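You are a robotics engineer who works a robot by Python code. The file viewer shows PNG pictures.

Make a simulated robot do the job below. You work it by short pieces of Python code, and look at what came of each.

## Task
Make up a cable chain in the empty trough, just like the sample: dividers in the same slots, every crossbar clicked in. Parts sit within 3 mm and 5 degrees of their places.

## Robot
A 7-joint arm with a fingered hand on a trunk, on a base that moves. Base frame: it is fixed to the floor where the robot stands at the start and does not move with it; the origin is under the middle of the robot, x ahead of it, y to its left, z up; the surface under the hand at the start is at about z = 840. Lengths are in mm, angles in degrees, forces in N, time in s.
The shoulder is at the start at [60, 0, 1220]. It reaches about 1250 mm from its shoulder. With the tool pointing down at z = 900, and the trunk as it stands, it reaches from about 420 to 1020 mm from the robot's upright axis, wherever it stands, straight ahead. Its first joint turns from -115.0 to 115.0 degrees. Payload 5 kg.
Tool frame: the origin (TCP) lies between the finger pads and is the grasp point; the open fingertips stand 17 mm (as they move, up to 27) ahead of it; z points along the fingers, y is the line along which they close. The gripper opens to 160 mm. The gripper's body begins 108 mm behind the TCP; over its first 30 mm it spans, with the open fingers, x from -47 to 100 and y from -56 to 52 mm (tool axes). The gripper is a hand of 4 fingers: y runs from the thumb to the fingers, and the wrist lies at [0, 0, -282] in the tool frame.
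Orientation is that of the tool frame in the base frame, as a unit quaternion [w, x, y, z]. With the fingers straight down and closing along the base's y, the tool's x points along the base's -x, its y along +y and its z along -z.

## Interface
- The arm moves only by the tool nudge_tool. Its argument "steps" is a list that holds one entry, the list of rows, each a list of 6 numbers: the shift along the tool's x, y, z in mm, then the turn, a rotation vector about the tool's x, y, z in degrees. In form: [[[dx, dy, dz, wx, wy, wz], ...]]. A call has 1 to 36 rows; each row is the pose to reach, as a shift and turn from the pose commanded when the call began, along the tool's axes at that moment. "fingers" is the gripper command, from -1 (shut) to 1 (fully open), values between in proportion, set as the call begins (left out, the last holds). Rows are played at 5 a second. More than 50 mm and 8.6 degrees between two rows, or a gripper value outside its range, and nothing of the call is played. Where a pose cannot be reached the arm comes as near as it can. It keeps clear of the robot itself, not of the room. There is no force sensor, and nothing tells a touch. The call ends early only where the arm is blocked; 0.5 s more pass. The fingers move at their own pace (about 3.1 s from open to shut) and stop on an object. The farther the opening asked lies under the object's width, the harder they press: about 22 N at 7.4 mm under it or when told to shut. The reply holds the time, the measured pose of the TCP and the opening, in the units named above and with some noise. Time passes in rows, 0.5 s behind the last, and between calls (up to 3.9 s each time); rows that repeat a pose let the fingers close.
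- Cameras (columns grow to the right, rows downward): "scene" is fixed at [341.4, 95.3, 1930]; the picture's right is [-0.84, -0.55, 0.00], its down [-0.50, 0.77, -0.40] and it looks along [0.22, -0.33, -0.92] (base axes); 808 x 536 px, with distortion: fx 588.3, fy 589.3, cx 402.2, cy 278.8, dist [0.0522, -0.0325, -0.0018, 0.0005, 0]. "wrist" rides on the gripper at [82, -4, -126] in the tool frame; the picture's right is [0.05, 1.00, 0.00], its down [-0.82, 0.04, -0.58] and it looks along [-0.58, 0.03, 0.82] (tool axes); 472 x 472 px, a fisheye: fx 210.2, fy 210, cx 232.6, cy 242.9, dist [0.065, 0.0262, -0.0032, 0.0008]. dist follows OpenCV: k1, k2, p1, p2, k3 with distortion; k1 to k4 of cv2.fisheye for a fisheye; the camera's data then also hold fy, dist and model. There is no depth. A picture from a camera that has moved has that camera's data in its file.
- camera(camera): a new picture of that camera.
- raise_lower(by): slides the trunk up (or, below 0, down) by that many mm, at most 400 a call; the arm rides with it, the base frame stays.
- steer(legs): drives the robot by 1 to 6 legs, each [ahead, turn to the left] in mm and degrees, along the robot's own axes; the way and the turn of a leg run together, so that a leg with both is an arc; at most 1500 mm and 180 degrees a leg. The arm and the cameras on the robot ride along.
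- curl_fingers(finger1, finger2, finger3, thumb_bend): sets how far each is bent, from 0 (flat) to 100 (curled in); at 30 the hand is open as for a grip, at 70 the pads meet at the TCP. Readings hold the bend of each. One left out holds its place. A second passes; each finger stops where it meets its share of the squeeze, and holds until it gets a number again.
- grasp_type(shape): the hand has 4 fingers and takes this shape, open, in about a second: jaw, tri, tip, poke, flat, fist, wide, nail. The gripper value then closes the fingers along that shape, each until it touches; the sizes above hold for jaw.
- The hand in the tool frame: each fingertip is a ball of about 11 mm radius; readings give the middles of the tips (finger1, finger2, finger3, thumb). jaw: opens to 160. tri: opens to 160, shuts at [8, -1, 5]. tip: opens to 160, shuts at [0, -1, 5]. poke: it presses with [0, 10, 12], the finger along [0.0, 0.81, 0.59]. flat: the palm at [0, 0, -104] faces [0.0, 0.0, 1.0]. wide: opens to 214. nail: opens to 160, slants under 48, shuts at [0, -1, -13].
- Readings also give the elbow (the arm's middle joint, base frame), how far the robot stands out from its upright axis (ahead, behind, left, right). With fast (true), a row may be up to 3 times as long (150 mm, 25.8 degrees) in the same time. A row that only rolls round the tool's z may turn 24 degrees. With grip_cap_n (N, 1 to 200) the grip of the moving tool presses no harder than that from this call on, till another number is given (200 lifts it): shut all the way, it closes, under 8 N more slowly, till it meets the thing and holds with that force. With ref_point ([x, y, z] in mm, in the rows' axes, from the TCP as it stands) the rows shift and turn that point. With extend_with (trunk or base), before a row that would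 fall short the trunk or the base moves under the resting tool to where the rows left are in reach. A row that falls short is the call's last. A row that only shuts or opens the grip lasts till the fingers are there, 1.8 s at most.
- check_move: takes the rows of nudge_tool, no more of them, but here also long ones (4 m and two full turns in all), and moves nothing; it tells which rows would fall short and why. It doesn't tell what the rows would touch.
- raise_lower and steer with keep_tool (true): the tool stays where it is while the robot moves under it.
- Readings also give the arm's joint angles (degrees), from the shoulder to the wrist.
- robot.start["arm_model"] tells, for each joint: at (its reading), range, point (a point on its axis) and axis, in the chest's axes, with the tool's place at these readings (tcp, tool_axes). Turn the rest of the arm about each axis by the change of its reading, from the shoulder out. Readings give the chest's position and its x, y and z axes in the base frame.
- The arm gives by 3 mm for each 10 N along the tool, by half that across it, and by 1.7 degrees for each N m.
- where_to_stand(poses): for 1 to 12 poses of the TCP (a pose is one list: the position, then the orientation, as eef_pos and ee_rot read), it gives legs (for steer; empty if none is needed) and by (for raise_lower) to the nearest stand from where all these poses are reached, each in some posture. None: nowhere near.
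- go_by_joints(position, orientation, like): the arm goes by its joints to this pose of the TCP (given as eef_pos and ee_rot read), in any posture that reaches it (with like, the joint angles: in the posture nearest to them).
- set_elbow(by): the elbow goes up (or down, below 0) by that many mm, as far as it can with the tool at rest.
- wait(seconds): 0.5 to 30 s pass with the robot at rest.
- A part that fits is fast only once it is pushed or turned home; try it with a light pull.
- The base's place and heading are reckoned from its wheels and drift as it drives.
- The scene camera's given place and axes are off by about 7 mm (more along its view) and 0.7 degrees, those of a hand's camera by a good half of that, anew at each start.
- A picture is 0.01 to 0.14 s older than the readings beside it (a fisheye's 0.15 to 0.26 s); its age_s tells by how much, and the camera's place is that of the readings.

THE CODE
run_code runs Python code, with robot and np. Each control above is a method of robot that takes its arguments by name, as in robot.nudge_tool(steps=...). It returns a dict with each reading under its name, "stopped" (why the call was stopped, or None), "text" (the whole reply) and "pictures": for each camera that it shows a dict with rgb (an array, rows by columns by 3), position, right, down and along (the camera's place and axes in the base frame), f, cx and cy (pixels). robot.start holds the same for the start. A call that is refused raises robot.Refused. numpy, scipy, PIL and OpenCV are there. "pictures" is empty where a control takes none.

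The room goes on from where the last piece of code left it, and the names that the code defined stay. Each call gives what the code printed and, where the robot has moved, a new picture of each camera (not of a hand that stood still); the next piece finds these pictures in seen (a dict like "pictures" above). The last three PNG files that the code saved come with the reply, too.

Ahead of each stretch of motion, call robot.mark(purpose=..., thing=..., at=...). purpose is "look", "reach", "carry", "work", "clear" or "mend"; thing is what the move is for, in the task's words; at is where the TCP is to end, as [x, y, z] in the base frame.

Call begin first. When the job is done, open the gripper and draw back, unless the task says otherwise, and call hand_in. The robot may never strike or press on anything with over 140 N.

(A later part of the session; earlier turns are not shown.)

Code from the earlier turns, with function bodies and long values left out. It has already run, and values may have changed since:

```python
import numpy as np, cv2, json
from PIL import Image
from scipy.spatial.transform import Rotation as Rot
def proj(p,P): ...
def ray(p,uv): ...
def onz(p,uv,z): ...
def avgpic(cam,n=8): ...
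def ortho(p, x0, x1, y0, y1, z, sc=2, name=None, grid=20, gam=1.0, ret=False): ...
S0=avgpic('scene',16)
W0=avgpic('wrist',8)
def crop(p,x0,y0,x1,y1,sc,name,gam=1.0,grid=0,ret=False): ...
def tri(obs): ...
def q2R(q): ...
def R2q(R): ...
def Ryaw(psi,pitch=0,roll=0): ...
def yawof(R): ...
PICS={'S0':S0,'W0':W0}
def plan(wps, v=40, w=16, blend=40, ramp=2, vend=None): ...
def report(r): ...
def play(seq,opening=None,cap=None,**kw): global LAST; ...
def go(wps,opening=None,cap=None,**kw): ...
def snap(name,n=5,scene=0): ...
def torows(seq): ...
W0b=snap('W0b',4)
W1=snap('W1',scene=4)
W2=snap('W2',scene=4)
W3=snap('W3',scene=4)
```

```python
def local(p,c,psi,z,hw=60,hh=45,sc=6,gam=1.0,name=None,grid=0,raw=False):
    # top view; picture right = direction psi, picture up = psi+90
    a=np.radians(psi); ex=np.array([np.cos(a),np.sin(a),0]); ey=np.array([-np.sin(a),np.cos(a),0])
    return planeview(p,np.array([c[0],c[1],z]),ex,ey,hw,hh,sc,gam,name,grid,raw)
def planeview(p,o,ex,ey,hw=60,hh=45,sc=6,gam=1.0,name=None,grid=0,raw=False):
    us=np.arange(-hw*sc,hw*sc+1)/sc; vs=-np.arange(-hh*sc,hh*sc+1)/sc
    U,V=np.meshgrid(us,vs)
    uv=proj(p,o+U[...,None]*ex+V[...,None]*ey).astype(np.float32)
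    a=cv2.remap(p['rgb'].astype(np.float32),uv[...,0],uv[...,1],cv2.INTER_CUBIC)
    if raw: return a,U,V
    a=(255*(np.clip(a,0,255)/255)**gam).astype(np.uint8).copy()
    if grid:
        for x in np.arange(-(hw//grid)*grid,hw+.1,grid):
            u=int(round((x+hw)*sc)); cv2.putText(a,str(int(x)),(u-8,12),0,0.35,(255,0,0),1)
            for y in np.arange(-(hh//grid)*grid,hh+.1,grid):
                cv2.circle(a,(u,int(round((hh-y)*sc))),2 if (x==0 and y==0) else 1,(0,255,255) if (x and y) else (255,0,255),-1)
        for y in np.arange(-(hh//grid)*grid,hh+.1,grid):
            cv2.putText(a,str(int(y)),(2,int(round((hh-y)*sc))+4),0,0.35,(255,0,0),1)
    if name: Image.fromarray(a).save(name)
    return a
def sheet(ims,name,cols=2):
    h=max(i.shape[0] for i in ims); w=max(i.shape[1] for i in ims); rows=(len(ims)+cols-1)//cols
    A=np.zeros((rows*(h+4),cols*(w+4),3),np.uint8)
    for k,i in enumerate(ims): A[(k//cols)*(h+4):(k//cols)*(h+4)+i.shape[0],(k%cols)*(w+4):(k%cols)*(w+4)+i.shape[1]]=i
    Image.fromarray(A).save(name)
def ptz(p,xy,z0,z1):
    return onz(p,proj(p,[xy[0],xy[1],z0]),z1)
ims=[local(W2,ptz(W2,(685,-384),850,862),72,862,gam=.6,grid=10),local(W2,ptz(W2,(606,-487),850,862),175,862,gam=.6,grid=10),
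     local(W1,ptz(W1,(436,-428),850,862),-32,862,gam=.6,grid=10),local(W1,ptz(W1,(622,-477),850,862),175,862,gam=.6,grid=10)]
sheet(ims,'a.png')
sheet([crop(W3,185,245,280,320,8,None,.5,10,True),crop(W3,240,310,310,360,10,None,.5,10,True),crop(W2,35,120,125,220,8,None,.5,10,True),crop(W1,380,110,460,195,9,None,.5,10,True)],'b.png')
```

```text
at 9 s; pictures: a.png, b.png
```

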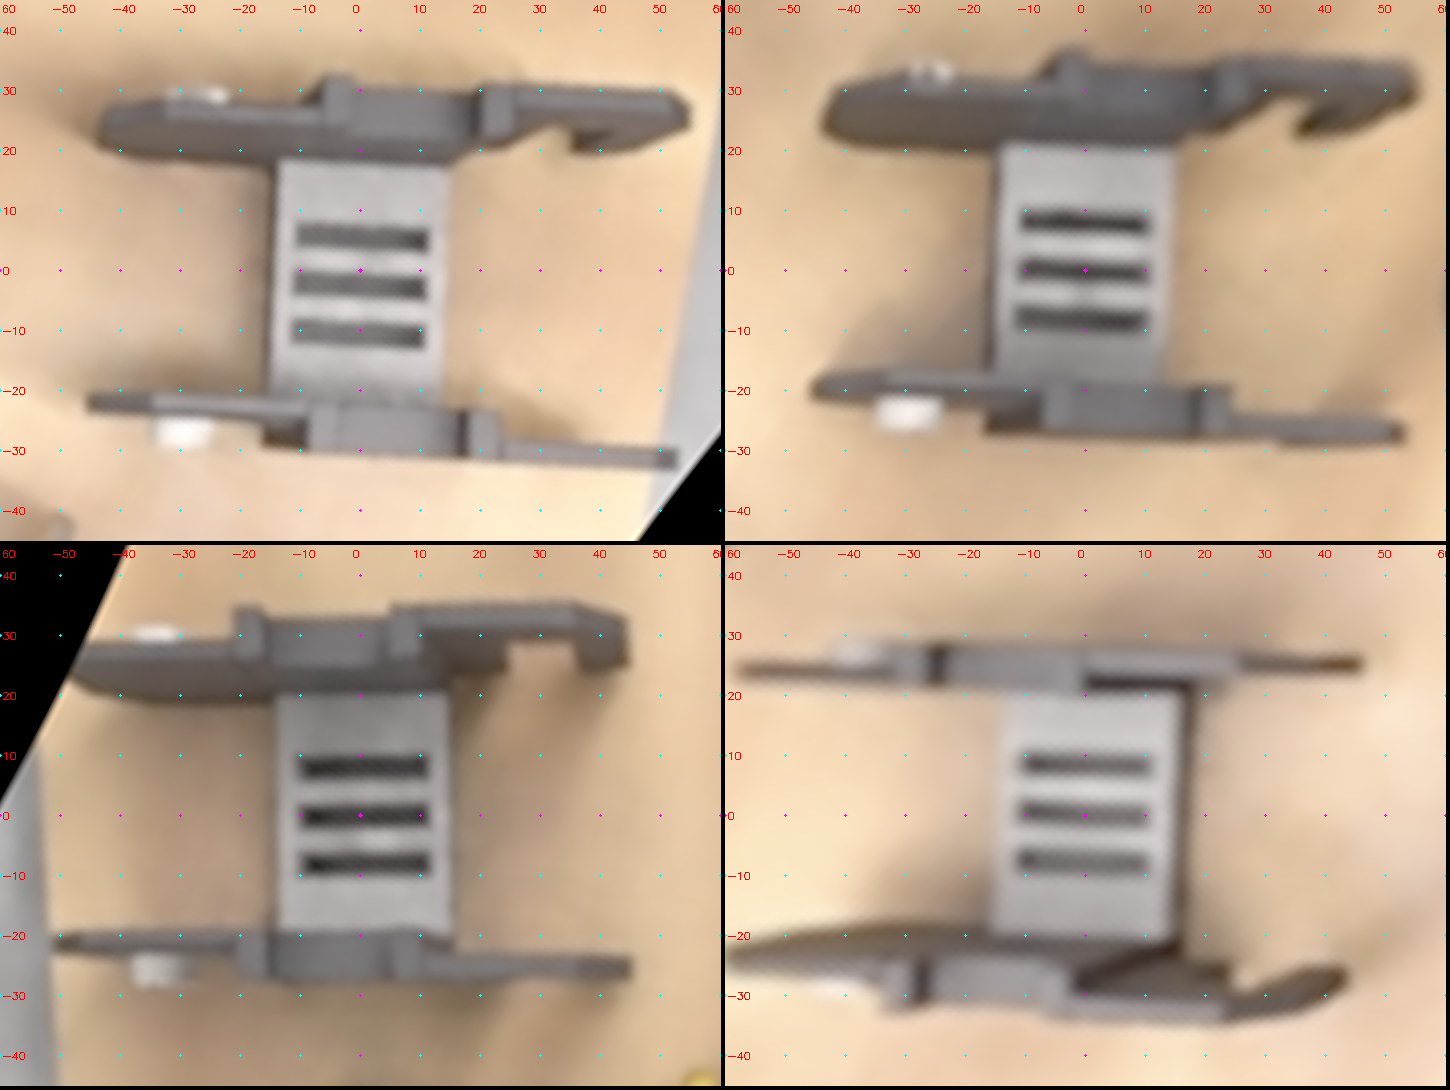

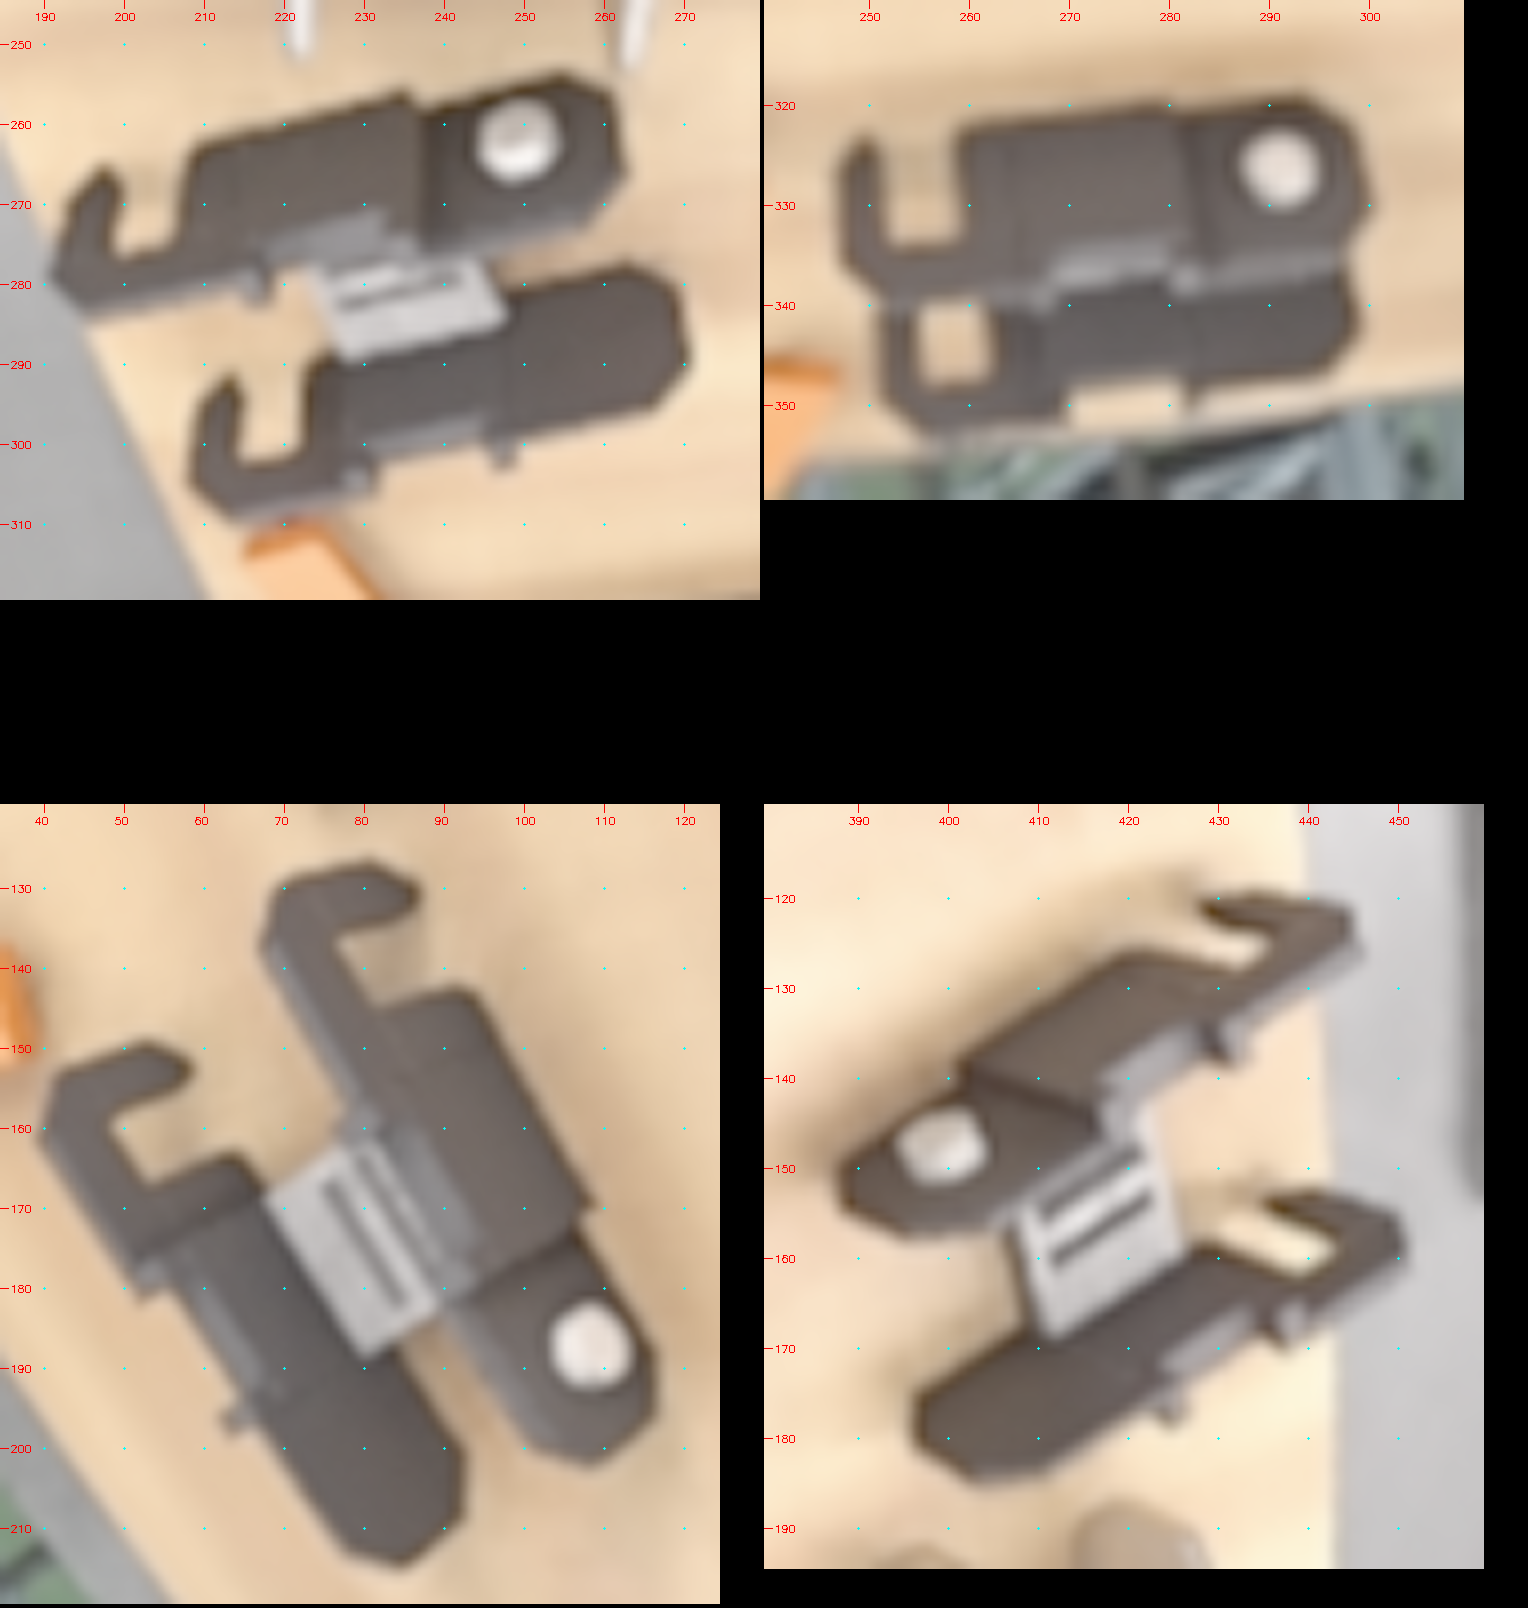

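```python
from scipy.optimize import least_squares
from scipy.special import erf
def box(x,h,s): return 0.5*(erf((x+h)/s/1.414)-erf((x-h)/s/1.414))
def fitslots(p,c,psi,z,which=(-1,0,1),show=None,pitch=8.0,L=11.0,Wd=2.0,free=False):
    c=np.array(c[:2],float)
    for it in range(3):
        a,U,V=local(p,c,psi,z,16,16,3,raw=True); g=a.mean(2)
        m=(np.abs(U)<13.5)&(V>min(which)*pitch-4)&(V<max(which)*pitch+4)
        u,v,gg=U[m],V[m],g[m]
        def res(x):
            t=np.radians(x[2]); uu=(u-x[0])*np.cos(t)+(v-x[1])*np.sin(t); vv=-(u-x[0])*np.sin(t)+(v-x[1])*np.cos(t)
            pt,LL,WW=(x[5],x[6],x[7]) if free else (pitch,L,Wd)
            B=[np.ones_like(u),u,v,v*v]+[box(uu,LL,abs(x[3]))*box(vv-k*pt,WW,abs(x[4])) for k in which]
            B=np.array(B).T; co=np.linalg.lstsq(B,gg,rcond=None)[0]
            return B@co-gg
        x=least_squares(res,[0,0,0,1,1]+([pitch,L,Wd] if free else []),loss='soft_l1',f_scale=8).x
        an=np.radians(psi); c=c+x[0]*np.array([np.cos(an),np.sin(an)])+x[1]*np.array([-np.sin(an),np.cos(an)]); psi+=x[2]
    if show is not None:
        im=local(p,c,psi,z,22,22,5,gam=.6)
        for k in which: cv2.rectangle(im,(int((22-L)*5),int((22-k*pitch-Wd)*5)),(int((22+L)*5),int((22-k*pitch+Wd)*5)),(255,0,0),1)
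        show.append(im)
    return c,psi,x[3:]
def fitblob(p,c,z,r=2.7,sign=-1,R=5.5,show=None,ch=None):
    c=np.array(c[:2],float)
    for it in range(3):
        a,U,V=local(p,c,0,z,8,8,4,raw=True); g=a.mean(2) if ch is None else a@np.array(ch)
        m=np.hypot(U,V)<R; u,v,gg=U[m],V[m],g[m]
        def res(x):
            B=np.array([np.ones_like(u),u,v,0.5*(1-erf((np.hypot(u-x[0],v-x[1])-x[2])/abs(x[3])/1.414))]).T
            return B@np.linalg.lstsq(B,gg,rcond=None)[0]-gg
        x=least_squares(res,[0,0,r,.8],bounds=([-3,-3,r*.6,.3],[3,3,r*1.5,2.5])).x; c=c+x[:2]
    if show is not None:
        im=local(p,c,0,z,22,22,5,gam=.8); cv2.circle(im,(110,110),int(x[2]*5),(255,0,0),1); show.append(im)
    return c,x[2:]
OBS=[]; sh=[]
def addslots(v,name,xy,z0,psi,which=(-1,0,1),z=862):
    p=PICS[v]; c,ps,x=fitslots(p,ptz(p,xy,z0,z),psi,z,which,sh,free=len(which)==3)
    cv2.putText(sh[-1],v+name,(3,14),0,.5,(0,0,255),1)
    print(v,name,np.round(c,1),round(ps,1),np.round(x,2))
    a=np.radians(ps); ey=np.array([-np.sin(a),np.cos(a)]); ex=np.array([np.cos(a),np.sin(a)])
    k=np.mean(which)
    for sg in (-1,1):
        P=c+ey*8*k+sg*ex*8
        OBS.append((v,('link',name,sg*8,8*k),proj(p,[P[0],P[1],z]),.3))
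addslots('W2','a',(685,-386),850,70); addslots('W2','d',(606,-487),850,173); addslots('W2','f',(556,-623),850,-107)
addslots('W1','c',(436,-428),850,-32); addslots('W1','d',(622,-477),850,173); addslots('W1','b',(539,-339),850,62);addslots('W1','e',(484,-581),850,79); addslots('W1','f',(570,-612),850,-107)
addslots('W0','c',(440,-414),845,-32); addslots('W0','d',(624,-462),845,173); addslots('W0','e',(487,-571),845,79); addslots('W0','f',(577,-599),845,-107)
def addhole(v,name,xy,z0,z=862):
    p=PICS[v]; c,x=fitblob(p,ptz(p,xy,z0,z),z,show=sh); cv2.putText(sh[-1],v+name,(3,14),0,.5,(0,0,255),1)
    print(v,name,np.round(c,1),np.round(x,2)); OBS.append((v,('pt',name),proj(p,[c[0],c[1],z]),.4))
addhole('W2','F1',(754.5,-471.5),850); addhole('W2','F2',(769,-456),850); addhole('W2','E1',(705,-565),850)
addhole('W3','F1',(744,-465.5),858); addhole('W3','F2',(758,-451),858); addhole('W3','E1',(695,-555.5),858); addhole('W3','E2',(682,-539.5),858)
addhole('S0','F1',(750.5,-471.5),845); addhole('S0','F2',(764.5,-456.5),845); addhole('S0','E1',(702,-560),845)
sheet(sh,'a.png',6)
```

```text
W2 a [ 685.9 -387. ] 69.1 [ 2.9  -0.54  6.21 13.1   1.79]
W2 d [ 610.5 -485.1] 172.7 [ 1.18  0.93  8.07 11.05  1.92]
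W2 f [ 562.7 -613.4] -111.9 [ 2.32  1.13  8.12 10.93  1.87]
W1 c [ 437.7 -431.3] -31.2 [ 0.78  0.84  7.99 11.01  2.04]
W1 d [ 615. -478.] 173.0 [ 1.2   0.96  8.1  11.25  2.06]
W1 b [ 534.5 -345.3] 60.5 [ 0.85  0.88  8.21 14.08  2.22]
W1 e [ 483.5 -577.1] 75.1 [ 1.14  1.08  7.89 11.04  1.95]
W1 f [ 566.4 -604.9] -110.0 [ 1.29  1.07  8.08 10.71  1.87]
W0 c [ 434.  -424.1] -31.8 [ 2.34  2.2   8.04 12.36 -0.03]
W0 d [ 612.6 -471.4] 171.1 [2.92 1.76 7.92 9.22 2.31]
W0 e [ 481.3 -571.3] 75.8 [ 1.36  1.29  8.19 10.62  1.93]
W0 f [ 564.2 -598.7] -111.9 [ 1.34  1.98  8.07 11.21  1.7 ]
W2 F1 [ 751.1 -470.6] [3.29 0.61]
W2 F2 [ 764.6 -455.5] [3.27 0.61]
W2 E1 [ 704.1 -559.1] [3.22 0.92]
W3 F1 [ 745.8 -466.2] [2.81 1.05]
W3 F2 [ 759.2 -452.3] [2.53 1.19]
W3 E1 [ 698.1 -554.3] [2.71 0.95]
W3 E2 [ 685.3 -539.1] [2.67 1.11]
S0 F1 [ 744.2 -462.3] [2.76 1.52]
S0 F2 [ 757.4 -447.5] [2.41 1.44]
S0 E1 [ 696.  -549.2] [2.58 1.32]
at 9 s; pictures: a.png
```

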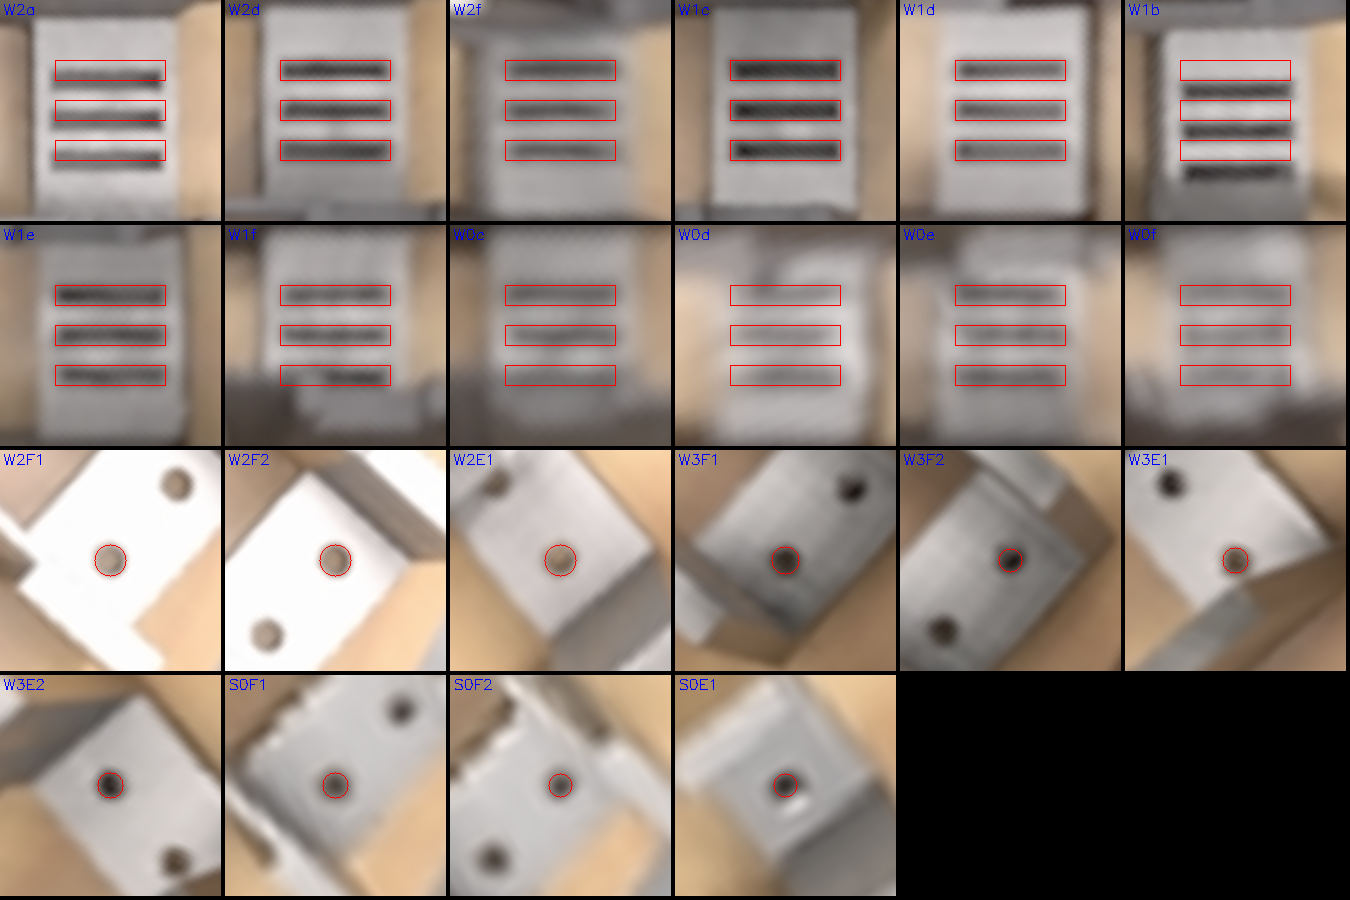

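```python
OBS=[o for o in OBS if not((o[0]=='W2' and o[1][:2]==('link','a')) or (o[0]=='W1' and o[1][:2]==('link','b')) or (o[0]=='W0' and o[1][:2]==('link','d')))]
sh=[]
addslots('W2','a',(687.5,-387.8),862,69.5); addslots('W1','b',(538.1,-347.4),862,60.5)
addslots('S0','a',(690,-390),845,69.5,(0,1),z=858) if False else None
sheet(sh,'c.png',6)
sheet([crop(W0,138,232,168,257,12,None,.8,5,True),crop(W0,223,68,253,93,12,None,.8,5,True),crop(W0,283,297,313,322,12,None,.8,5,True),
crop(W1,52,123,82,148,12,None,.8,5,True),crop(W1,201,292,231,317,12,None,.8,5,True),crop(W1,428,194,458,219,12,None,.8,5,True),
crop(W2,0,128,30,153,12,None,.8,5,True),crop(W2,154,327,184,352,12,None,.8,5,True),crop(W3,145,182,175,207,12,None,.8,5,True),
crop(S0,325,177,355,202,12,None,.8,5,True),crop(S0,508,96,538,121,12,None,.8,5,True),crop(S0,608,228,638,253,12,None,.8,5,True),crop(S0,412,330,442,355,12,None,.8,5,True)],'a.png',4)
sheet([crop(W1,135,205,190,255,12,None,.5,5,True),crop(W1,285,212,340,262,12,None,.5,5,True),crop(W0b,95,205,150,255,12,None,.5,5,True),crop(W0b,325,195,420,260,8,None,.5,5,True)],'b.png',2)
```

```text
W2 a [ 687.5 -388.4] 69.2 [ 0.59  0.71  8.03 11.31  2.15]
W1 b [ 538.3 -347. ] 61.1 [ 1.14  0.87  7.98 11.36  1.94]
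at 9 s; pictures: c.png, a.png, b.png
```

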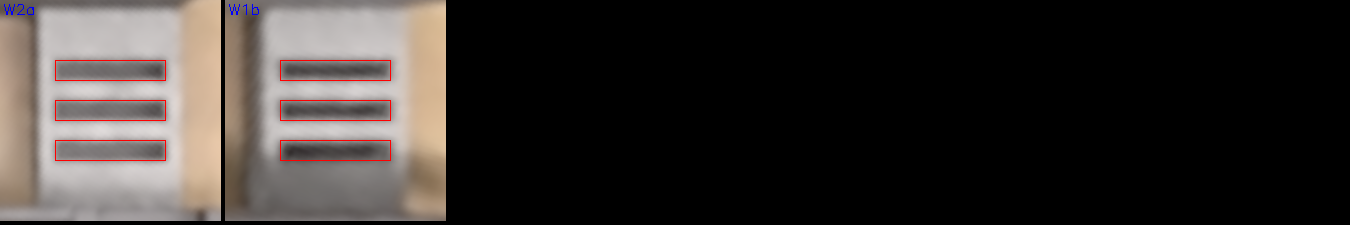

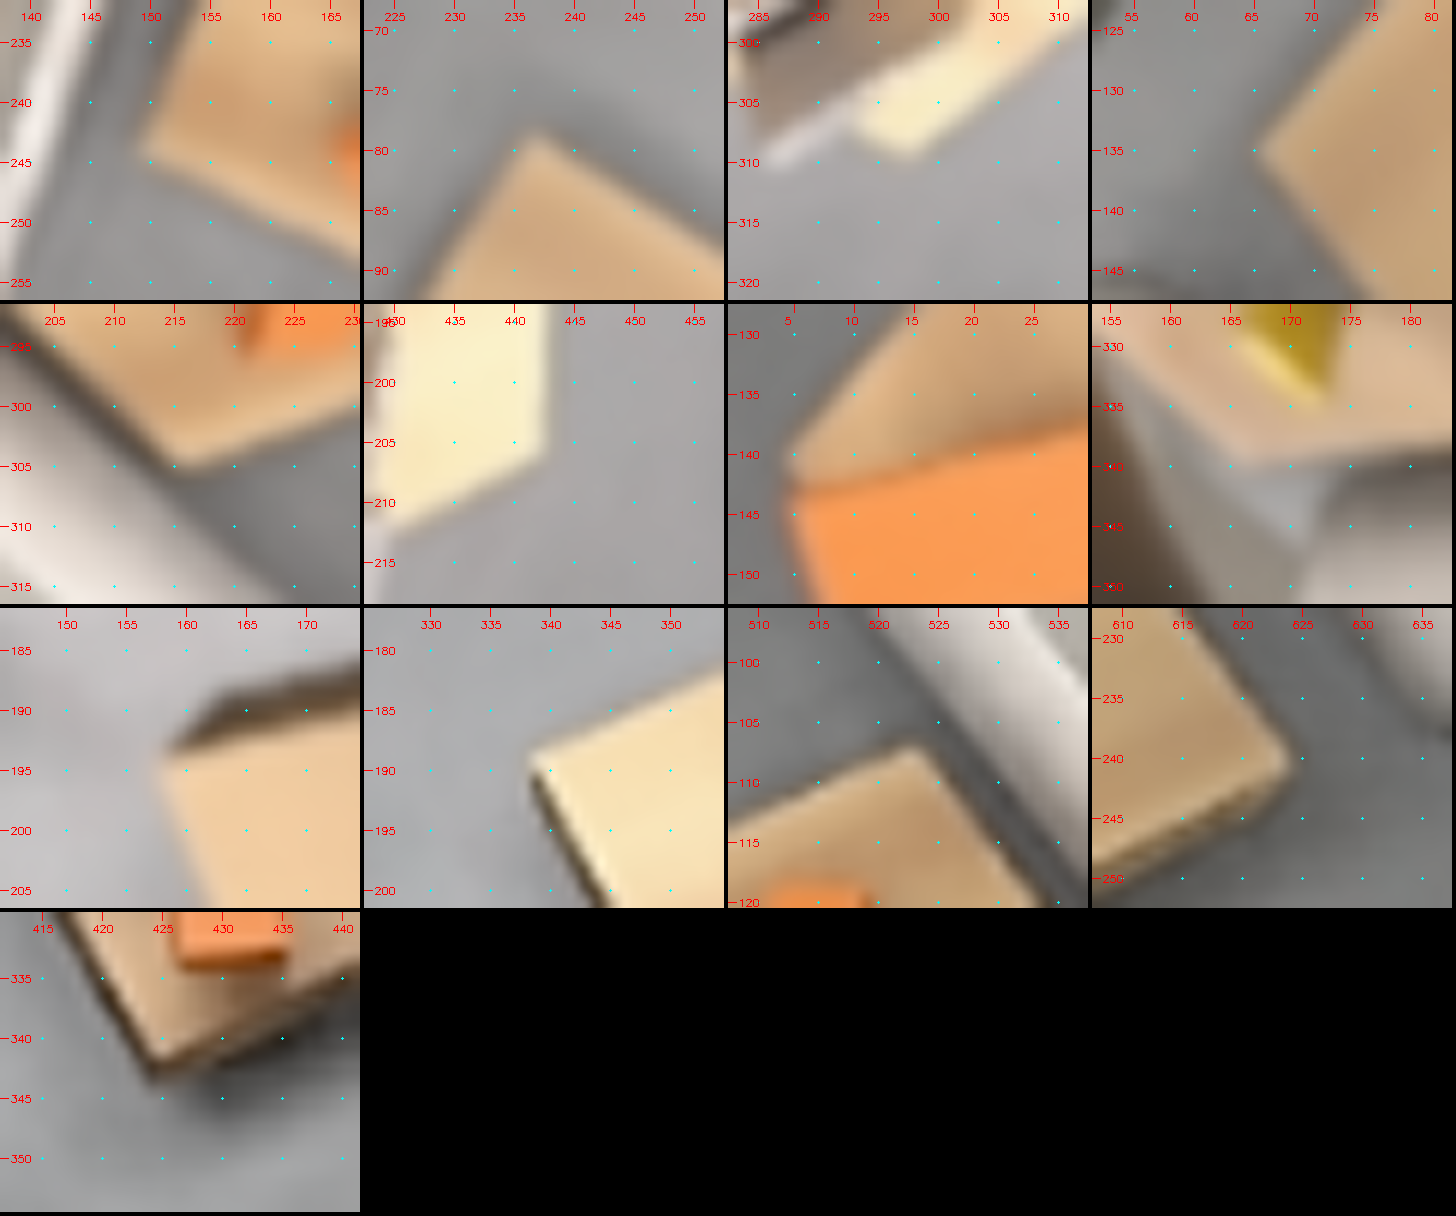

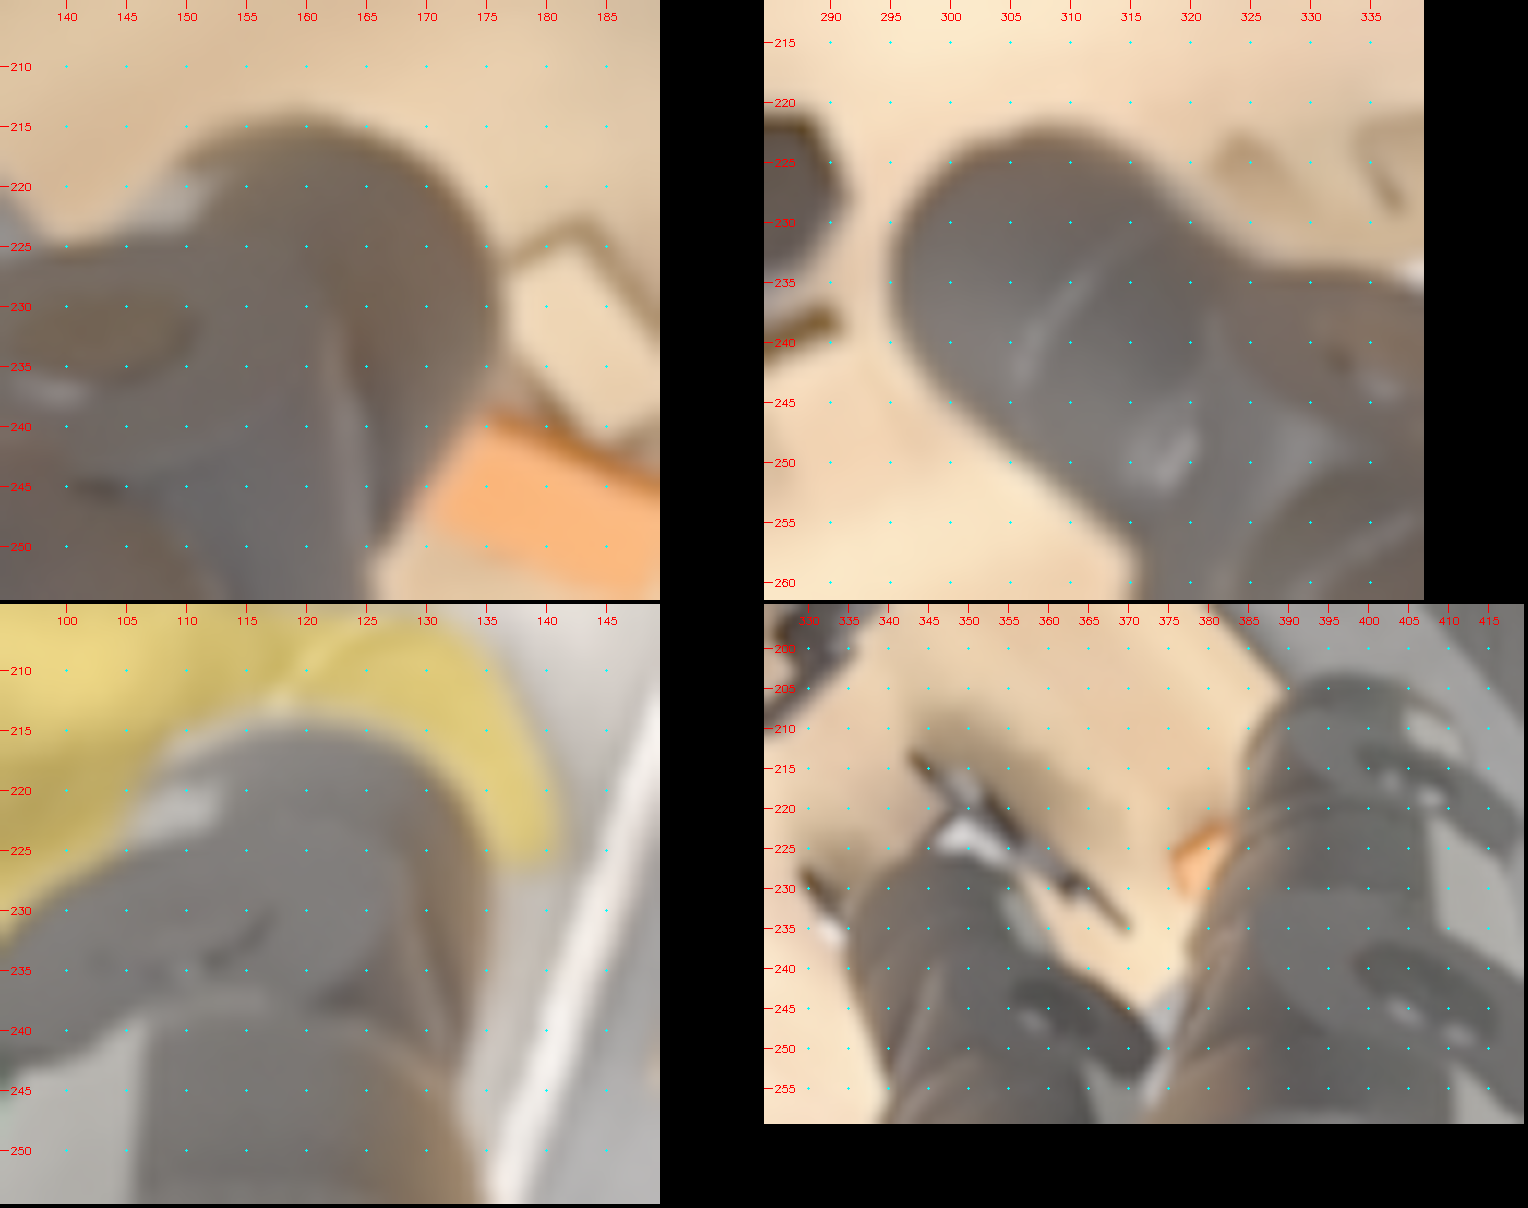

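```python
for v,n,uv in [('W0','B1',(149.2,244.3)),('W0','B2',(236.5,78.0)),('W0','B3',(297.7,310.0)),('W1','B2',(65.0,135.3)),('W1','B1',(215.7,305.8)),('W1','B3',(442.4,206.1)),
   ('W2','B4',(3.8,140.0)),('W2','B2',(166.0,340.0)),('W3','B3',(157.6,193.6)),('S0','B3',(338.0,188.9)),('S0','B1',(523.2,106.6)),('S0','B2',(624.4,240.4)),('S0','B4',(424.7,342.4))]:
    OBS.append((v,('board',n),np.array(uv),.5))
def camR(p):
    M=np.array([p['right'],p['down'],p['along']]).T
    return Rot.from_matrix(M).as_matrix()
def corr(p,d,e=None):
    R=camR(p); q=dict(p); pos=np.array(p['position'])+R@d[:3]; R=R@Rot.from_rotvec(d[3:6],degrees=True).as_matrix()
    if e is not None: pos=pos+e[:3]; R=Rot.from_rotvec(e[3:6],degrees=True).as_matrix()@R
    q['position']=pos; q['right'],q['down'],q['along']=R.T
    return q
def mount0():
    T=[];Q=[]
    for n,p in PICS.items():
        if n[0]=='W' and n!='W0b':
            R=q2R(p['read']['ee_rot']); T.append(R.T@(p['position']-np.array(p['read']['eef_pos']))); Q.append(R.T@camR(p))
    return np.mean(T,0),Rot.from_matrix(Q).mean().as_matrix()
MT,MR=mount0(); print(MT,MR.T)
def toolcam(d):
    p=dict(W0); p['position']=MT; p['right'],p['down'],p['along']=MR.T
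    return corr(p,d)
TIPOBS=[((-0.3,-57.9,3.6),(161.5,229.7)),((0.6,54.9,7.2),(307.3,234.5)),((0,-92.4,4.1),(121,229)),((0,90.5,6.6),(346.3,237.5))]
print([np.round(proj(toolcam(np.zeros(6)),a)-b,1) for a,b in TIPOBS])
LINK0={'a':(687,-388,69),'b':(538,-347,61),'c':(437,-431,-31),'d':(612,-482,173),'e':(483,-577,75),'f':(564,-608,-111)}
def BA(tipw=0.0,verbose=True):
    views=sorted({o[0] for o in OBS if o[0][0]=='W'}); idx={}; x0=[]
    def add(k,val): idx[k]=slice(len(x0),len(x0)+len(val)); x0.extend(val)
    add('w',[0]*6); add('s',[0]*6); add('zl',[862]); add('zb',[855])
    for v in views: add(v,[0]*6)
    for v,k,uv,sg in OBS:
        kk=k[:2]
        if kk in idx: continue
        if k[0]=='link': add(kk,list(LINK0[k[1]]))
        elif k[0]=='board': add(kk,list(onz(PICS[v],uv,855)[:2]))
        else: add(kk,list(onz(PICS[v],uv,858)))
    def P(x,k):
        y=x[idx[k[:2]]]
        if k[0]=='link':
            a=np.radians(y[2]); return np.array([y[0]+k[2]*np.cos(a)-k[3]*np.sin(a),y[1]+k[2]*np.sin(a)+k[3]*np.cos(a),x[idx['zl']][0]])
        if k[0]=='board': return np.r_[y,x[idx['zb']]]
        return y
    def res(x,split=False):
        C={v:corr(PICS[v],x[idx['w']],x[idx[v]]) for v in views}; C['S0']=corr(S0,x[idx['s']])
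        r=[(proj(C[v],P(x,k))-uv)/sg for v,k,uv,sg in OBS]
        if split: return r
        r+=[x[idx[v]]/np.array([.5,.5,.5,.1,.1,.1]) for v in views]
        r+=[x[idx['w']]/np.array([4,4,4,.5,.5,.5]),x[idx['s']]/np.array([7,7,10,.7,.7,.7])]
        r+=[(x[idx[k]][2:]-858)/30 for k in idx if k[0]=='pt']
        if tipw: r+=[(proj(toolcam(x[idx['w']]),a)-b)*tipw for a,b in TIPOBS]
        return np.concatenate(r)
    sol=least_squares(res,np.array(x0,float),loss='soft_l1',f_scale=2); x=sol.x
    sd=np.sqrt(np.diag(np.linalg.inv(sol.jac.T@sol.jac)))
    out={k:x[i] for k,i in idx.items()}
    if verbose:
        for k,i in idx.items(): print(k,np.round(x[i],2),'+-',np.round(sd[i],2))
        print([(o[0],o[1][1],np.round(r*o[3],1).tolist()) for o,r in zip(OBS,res(x,True))])
        print('tips',[np.round(proj(toolcam(out['w']),a)-b,1) for a,b in TIPOBS], 'cam in tool',toolcam(out['w'])['position'])
    return out
B=BA(0); B=BA(1.0)
```

```text
[  81.35323726   -5.01324315 -125.39202581] [[ 5.27561239e-02  9.98607236e-01 -6.16140504e-04]
 [-8.16290804e-01  4.27689747e-02 -5.76055673e-01]
 [-5.75227012e-01  3.08934143e-02  8.17410229e-01]]
[array([-5.7, -0.1]), array([-2.6, -1.8]), array([-6.1, -1.4]), array([-1.5, -1.4])]
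w [-3.27 -2.59 -1.35  0.06 -0.5  -0.2 ] +- [1.12 2.36 3.13 0.15 0.18 0.22]
s [-1.95 -0.9  -1.72  0.07 -0.06 -0.17] +- [5.4  5.5  5.25 0.26 0.24 0.25]
zl [860.53] +- [4.04]
zb [852.37] +- [4.1]
W0 [-0.11  0.02 -0.13  0.02  0.06 -0.08] +- [0.48 0.48 0.47 0.09 0.09 0.09]
W1 [ 0.18 -0.19  0.28 -0.05 -0.05  0.07] +- [0.45 0.45 0.43 0.09 0.09 0.08]
W2 [-0.05  0.29 -0.34  0.07  0.03 -0.01] +- [0.46 0.46 0.46 0.09 0.09 0.08]
W3 [-0.03 -0.11  0.18 -0.01  0.01  0.02] +- [0.49 0.48 0.47 0.1  0.1  0.1 ]
('link', 'd') [ 608.94 -478.57  172.74] +- [0.66 0.55 1.33]
('link', 'f') [ 560.96 -606.37 -111.21] +- [0.61 0.54 1.57]
('link', 'c') [ 431.5  -431.61  -31.4 ] +- [1.   0.94 1.49]
('link', 'e') [ 477.69 -578.38   75.31] +- [0.71 0.67 1.73]
('pt', 'F1') [ 750.39 -464.08  859.26] +- [0.77 0.85 4.17]
('pt', 'F2') [ 763.92 -449.29  858.89] +- [0.82 0.94 4.17]
('pt', 'E1') [ 702.6  -552.72  859.21] +- [0.65 0.67 4.19]
('pt', 'E2') [ 688.84 -537.39  858.  ] +- [22.01  4.3  30.  ]
('link', 'a') [ 686.42 -381.43   69.11] +- [1.02 0.94 1.43]
('link', 'b') [ 532.5  -347.64   61.01] +- [1.13 1.04 1.68]
('board', 'B1') [ 601.43 -798.7 ] +- [1.4  1.35]
('board', 'B2') [ 265.7  -613.31] +- [1.35 1.52]
('board', 'B3') [ 826.74 -392.64] +- [1.16 1.34]
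('board', 'B4') [ 490.29 -206.78] +- [1.94 1.6 ]
[('W2', 'd', [0.1, 0.0]), ('W2', 'd', [0.1, -0.0]), ('W2', 'f', [-0.2, -0.0]), ('W2', 'f', [-0.1, -0.0]), ('W1', 'c', [-0.1, -0.0]), ('W1', 'c', [-0.1, -0.1]), ('W1', 'd', [-0.0, -0.1]), ('W1', 'd', [-0.0, -0.2]), ('W1', 'e', [0.1, 0.1]), ('W1', 'e', [0.0, 0.1]), ('W1', 'f', [0.1, 0.3]), ('W1', 'f', [0.0, 0.1]), ('W0', 'c', [-0.1, 0.2]), ('W0', 'c', [-0.0, 0.3]), ('W0', 'e', [0.1, -0.2]), ('W0', 'e', [0.1, -0.2]), ('W0', 'f', [-0.0, -0.1]), ('W0', 'f', [-0.0, -0.0]), ('W2', 'F1', [-0.1, -0.2]), ('W2', 'F2', [0.1, 0.2]), ('W2', 'E1', [-0.2, -0.2]), ('W3', 'F1', [0.3, -0.1]), ('W3', 'F2', [-0.2, 0.1]), ('W3', 'E1', [0.1, -0.1]), ('W3', 'E2', [0.0, 0.0]), ('S0', 'F1', [-0.1, 0.1]), ('S0', 'F2', [-0.1, 0.0]), ('S0', 'E1', [0.1, -0.3]), ('W2', 'a', [-0.0, -0.1]), ('W2', 'a', [0.0, 0.1]), ('W1', 'b', [-0.0, 0.0]), ('W1', 'b', [0.0, -0.0]), ('W0', 'B1', [-0.3, -0.1]), ('W0', 'B2', [-0.0, 0.0]), ('W0', 'B3', [0.0, -0.0]), ('W1', 'B2', [0.1, -0.2]), ('W1', 'B1', [0.2, -0.1]), ('W1', 'B3', [-0.2, 0.3]), ('W2', 'B4', [-0.0, 0.1]), ('W2', 'B2', [0.1, 0.3]), ('W3', 'B3', [-0.2, 0.1]), ('S0', 'B3', [0.2, 0.3]), ('S0', 'B1', [-0.0, 0.1]), ('S0', 'B2', [0.1, 0.0]), ('S0', 'B4', [-0.1, -0.0])]
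tips [array([0.9, 3.4]), array([2.7, 2. ]), array([0.3, 1.8]), array([3.1, 2.4])] cam in tool [  84.06918322   -8.43281855 -125.00518618]
w [-1.71 -0.79 -3.4   0.   -0.65 -0.18] +- [0.72 0.57 0.81 0.14 0.15 0.17]
s [-2.44 -1.4  -0.27  0.18 -0.03 -0.09] +- [5.29 5.47 4.06 0.25 0.24 0.2 ]
zl [864.12] +- [0.99]
zb [856.33] +- [1.17]
W0 [ 0.06 -0.08 -0.17 -0.    0.03 -0.12] +- [0.47 0.47 0.48 0.09 0.08 0.09]
W1 [ 0.01 -0.28  0.4  -0.06 -0.04  0.05] +- [0.43 0.45 0.45 0.09 0.09 0.08]
W2 [-0.14  0.54 -0.4   0.11  0.04 -0.02] +- [0.45 0.48 0.47 0.1  0.09 0.08]
W3 [ 0.06 -0.13  0.16 -0.01 -0.    0.01] +- [0.48 0.47 0.47 0.1  0.1  0.1 ]
('link', 'd') [ 609.4  -479.04  172.64] +- [0.55 0.48 1.3 ]
('link', 'f') [ 561.44 -606.29 -111.3 ] +- [0.55 0.55 1.56]
('link', 'c') [ 432.67 -431.77  -31.5 ] +- [0.74 0.75 1.5 ]
('link', 'e') [ 478.44 -578.22   75.21] +- [0.57 0.6  1.7 ]
('pt', 'F1') [ 750.11 -464.87  863.38] +- [0.63 0.68 1.43]
('pt', 'F2') [ 763.57 -450.2   863.01] +- [0.66 0.74 1.42]
('pt', 'E1') [ 702.51 -552.83  863.21] +- [0.6  0.67 1.49]
('pt', 'E2') [ 685.96 -538.11  858.  ] +- [21.79  4.16 30.  ]
('link', 'a') [ 686.78 -382.46   69.01] +- [0.79 0.73 1.41]
('link', 'b') [ 533.46 -348.45   60.89] +- [0.86 0.85 1.66]
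('board', 'B1') [ 601.41 -798.35] +- [1.26 1.3 ]
('board', 'B2') [ 266.91 -612.63] +- [1.12 1.22]
('board', 'B3') [ 826.05 -393.88] +- [0.92 1.06]
('board', 'B4') [ 491.39 -207.8 ] +- [1.58 1.39]
[('W2', 'd', [0.0, -0.0]), ('W2', 'd', [0.1, -0.0]), ('W2', 'f', [-0.2, -0.1]), ('W2', 'f', [-0.0, -0.0]), ('W1', 'c', [-0.1, -0.1]), ('W1', 'c', [-0.1, -0.1]), ('W1', 'd', [-0.0, -0.0]), ('W1', 'd', [-0.1, -0.1]), ('W1', 'e', [0.1, 0.1]), ('W1', 'e', [0.0, 0.1]), ('W1', 'f', [0.1, 0.3]), ('W1', 'f', [-0.0, 0.1]), ('W0', 'c', [-0.1, 0.3]), ('W0', 'c', [-0.1, 0.4]), ('W0', 'e', [0.1, -0.2]), ('W0', 'e', [0.1, -0.2]), ('W0', 'f', [0.0, -0.1]), ('W0', 'f', [-0.0, -0.1]), ('W2', 'F1', [-0.1, -0.2]), ('W2', 'F2', [0.1, 0.2]), ('W2', 'E1', [-0.2, -0.2]), ('W3', 'F1', [0.3, -0.1]), ('W3', 'F2', [-0.2, 0.1]), ('W3', 'E1', [0.2, -0.1]), ('W3', 'E2', [0.0, 0.0]), ('S0', 'F1', [-0.0, 0.0]), ('S0', 'F2', [-0.1, -0.0]), ('S0', 'E1', [-0.0, -0.3]), ('W2', 'a', [-0.0, -0.0]), ('W2', 'a', [0.0, 0.0]), ('W1', 'b', [-0.1, 0.0]), ('W1', 'b', [0.1, -0.0]), ('W0', 'B1', [-0.2, -0.1]), ('W0', 'B2', [-0.1, 0.1]), ('W0', 'B3', [0.0, -0.2]), ('W1', 'B2', [0.1, -0.2]), ('W1', 'B1', [0.2, -0.0]), ('W1', 'B3', [0.0, 0.4]), ('W2', 'B4', [-0.0, 0.1]), ('W2', 'B2', [0.1, 0.2]), ('W3', 'B3', [-0.2, 0.0]), ('S0', 'B3', [0.3, 0.3]), ('S0', 'B1', [-0.0, 0.1]), ('S0', 'B2', [0.1, 0.0]), ('S0', 'B4', [-0.1, -0.0])]
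tips [array([0.4, 1. ]), array([ 0.4, -0.4]), array([ 0.5, -0.4]), array([0.8, 0. ])] cam in tool [  83.86779758   -6.85713612 -127.71707841]
at 9 s; pictures: none, as the robot has not moved
```

```python
CAL={'w':B['w'].copy(),'s':B['s'].copy()}
def C(n):
    p=PICS[n]
    if n[0]=='S': return corr(p,CAL['s'])
    return corr(p,CAL['w'],B.get(n))
def axes(psi):
    a=np.radians(psi); return np.array([np.cos(a),np.sin(a),0]),np.array([-np.sin(a),np.cos(a),0]),np.array([0,0,1.])
def side(p,pose,y,z0=856.3,hw=60,hh=25,sc=10,gam=.5,zc=20,grid=5):
    ex,ey,ez=axes(pose[2]); o=np.array([pose[0],pose[1],z0+zc])+ey*y
    return planeview(p,o,ex,ez,hw,hh,sc,gam,None,grid)
La=B[('link','a')]; Lb=B[('link','b')]
sheet([side(C('W3'),La,-27),side(C('W2'),Lb,-27),side(C('W1'),La,27)],'a.png',1)
Fc=(B[('pt','F1')]+B[('pt','F2')])/2; dF=B[('pt','F2')]-B[('pt','F1')]; Fpsi=np.degrees(np.arctan2(dF[1],dF[0]))-90; print(Fc,np.linalg.norm(dF),Fpsi)
sheet([local(C(v),Fc,Fpsi,z,55,35,6,.8,grid=5) for z in (863,886) for v in ('W2','W3')],'b.png',2)
```

```text
[ 756.83645004 -457.53073453  863.1984566 ] 19.912282782109617 -42.53059588258065
at 9 s; pictures: a.png, b.png
```

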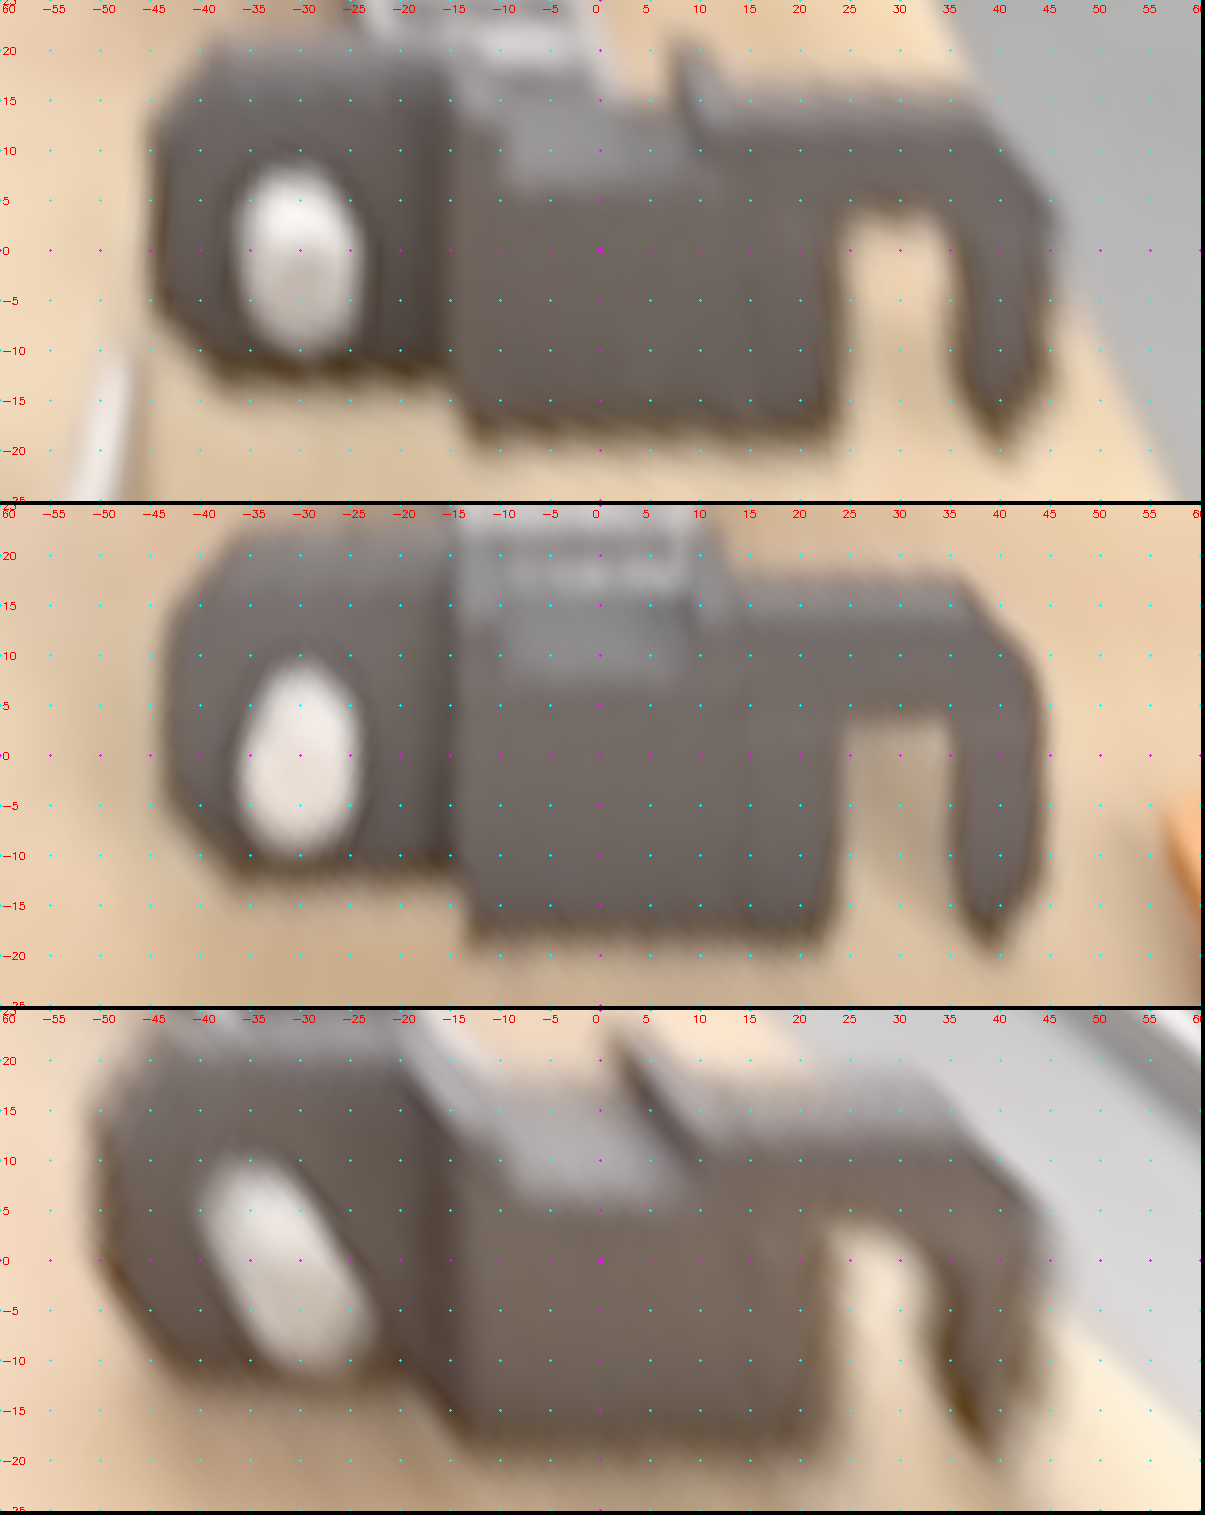

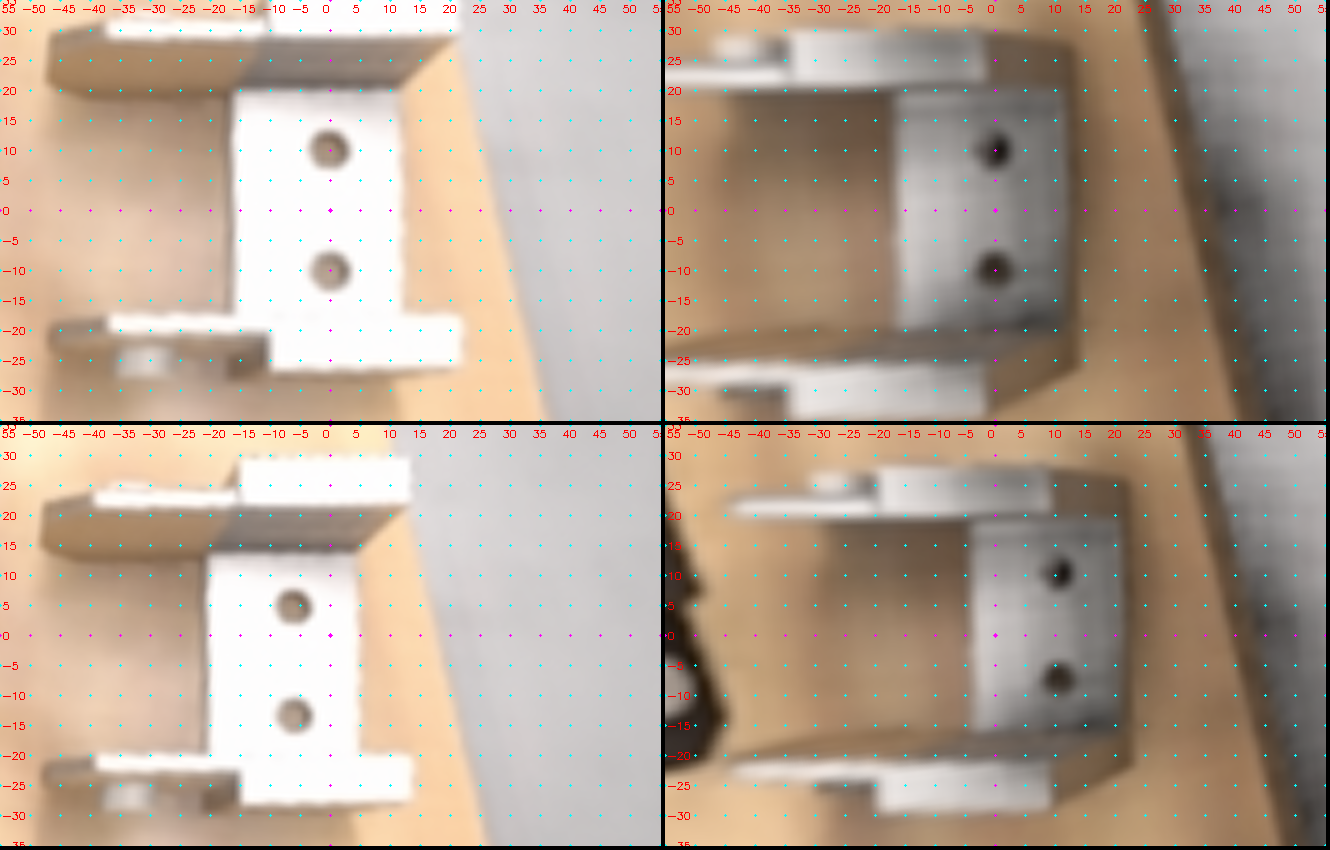

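```python
S=C('S0')
pp=[]
for uv in [(153.0,417.2),(155.8,427.6)]:
    c,x=fitblob(S,onz(S,uv,860),860,r=3,R=7.5,ch=(1,0,-1)); print(c,x); pp.append(c)
Pc=np.mean(pp,0); print(Pc,np.linalg.norm(pp[0]-pp[1]))
ex,ey,ez=axes(55.5)
sheet([local(S,Pc-ex[:2]*215,55.5,854,270,60,2.8,grid=20,gam=1.2),local(S,Pc-ex[:2]*215-ey[:2]*180,55.5,882,270,80,2.8,grid=20,gam=.8)],'a.png',1)
sheet([crop(W3,150,315,225,365,10,None,.9,5,True),crop(W3,25,310,95,360,10,None,.7,5,True),crop(S0,360,300,410,360,10,None,1,5,True),crop(S0,125,395,185,460,10,None,1,5,True)],'b.png',2)
```

```text
[823.86230782 175.3554289 ] [2.9944641  2.07709147]
[806.77566947 186.23862962] [2.89290668 2.08018439]
[815.31898864 180.79702926] 20.258264193947255
at 9 s; pictures: a.png, b.png
```

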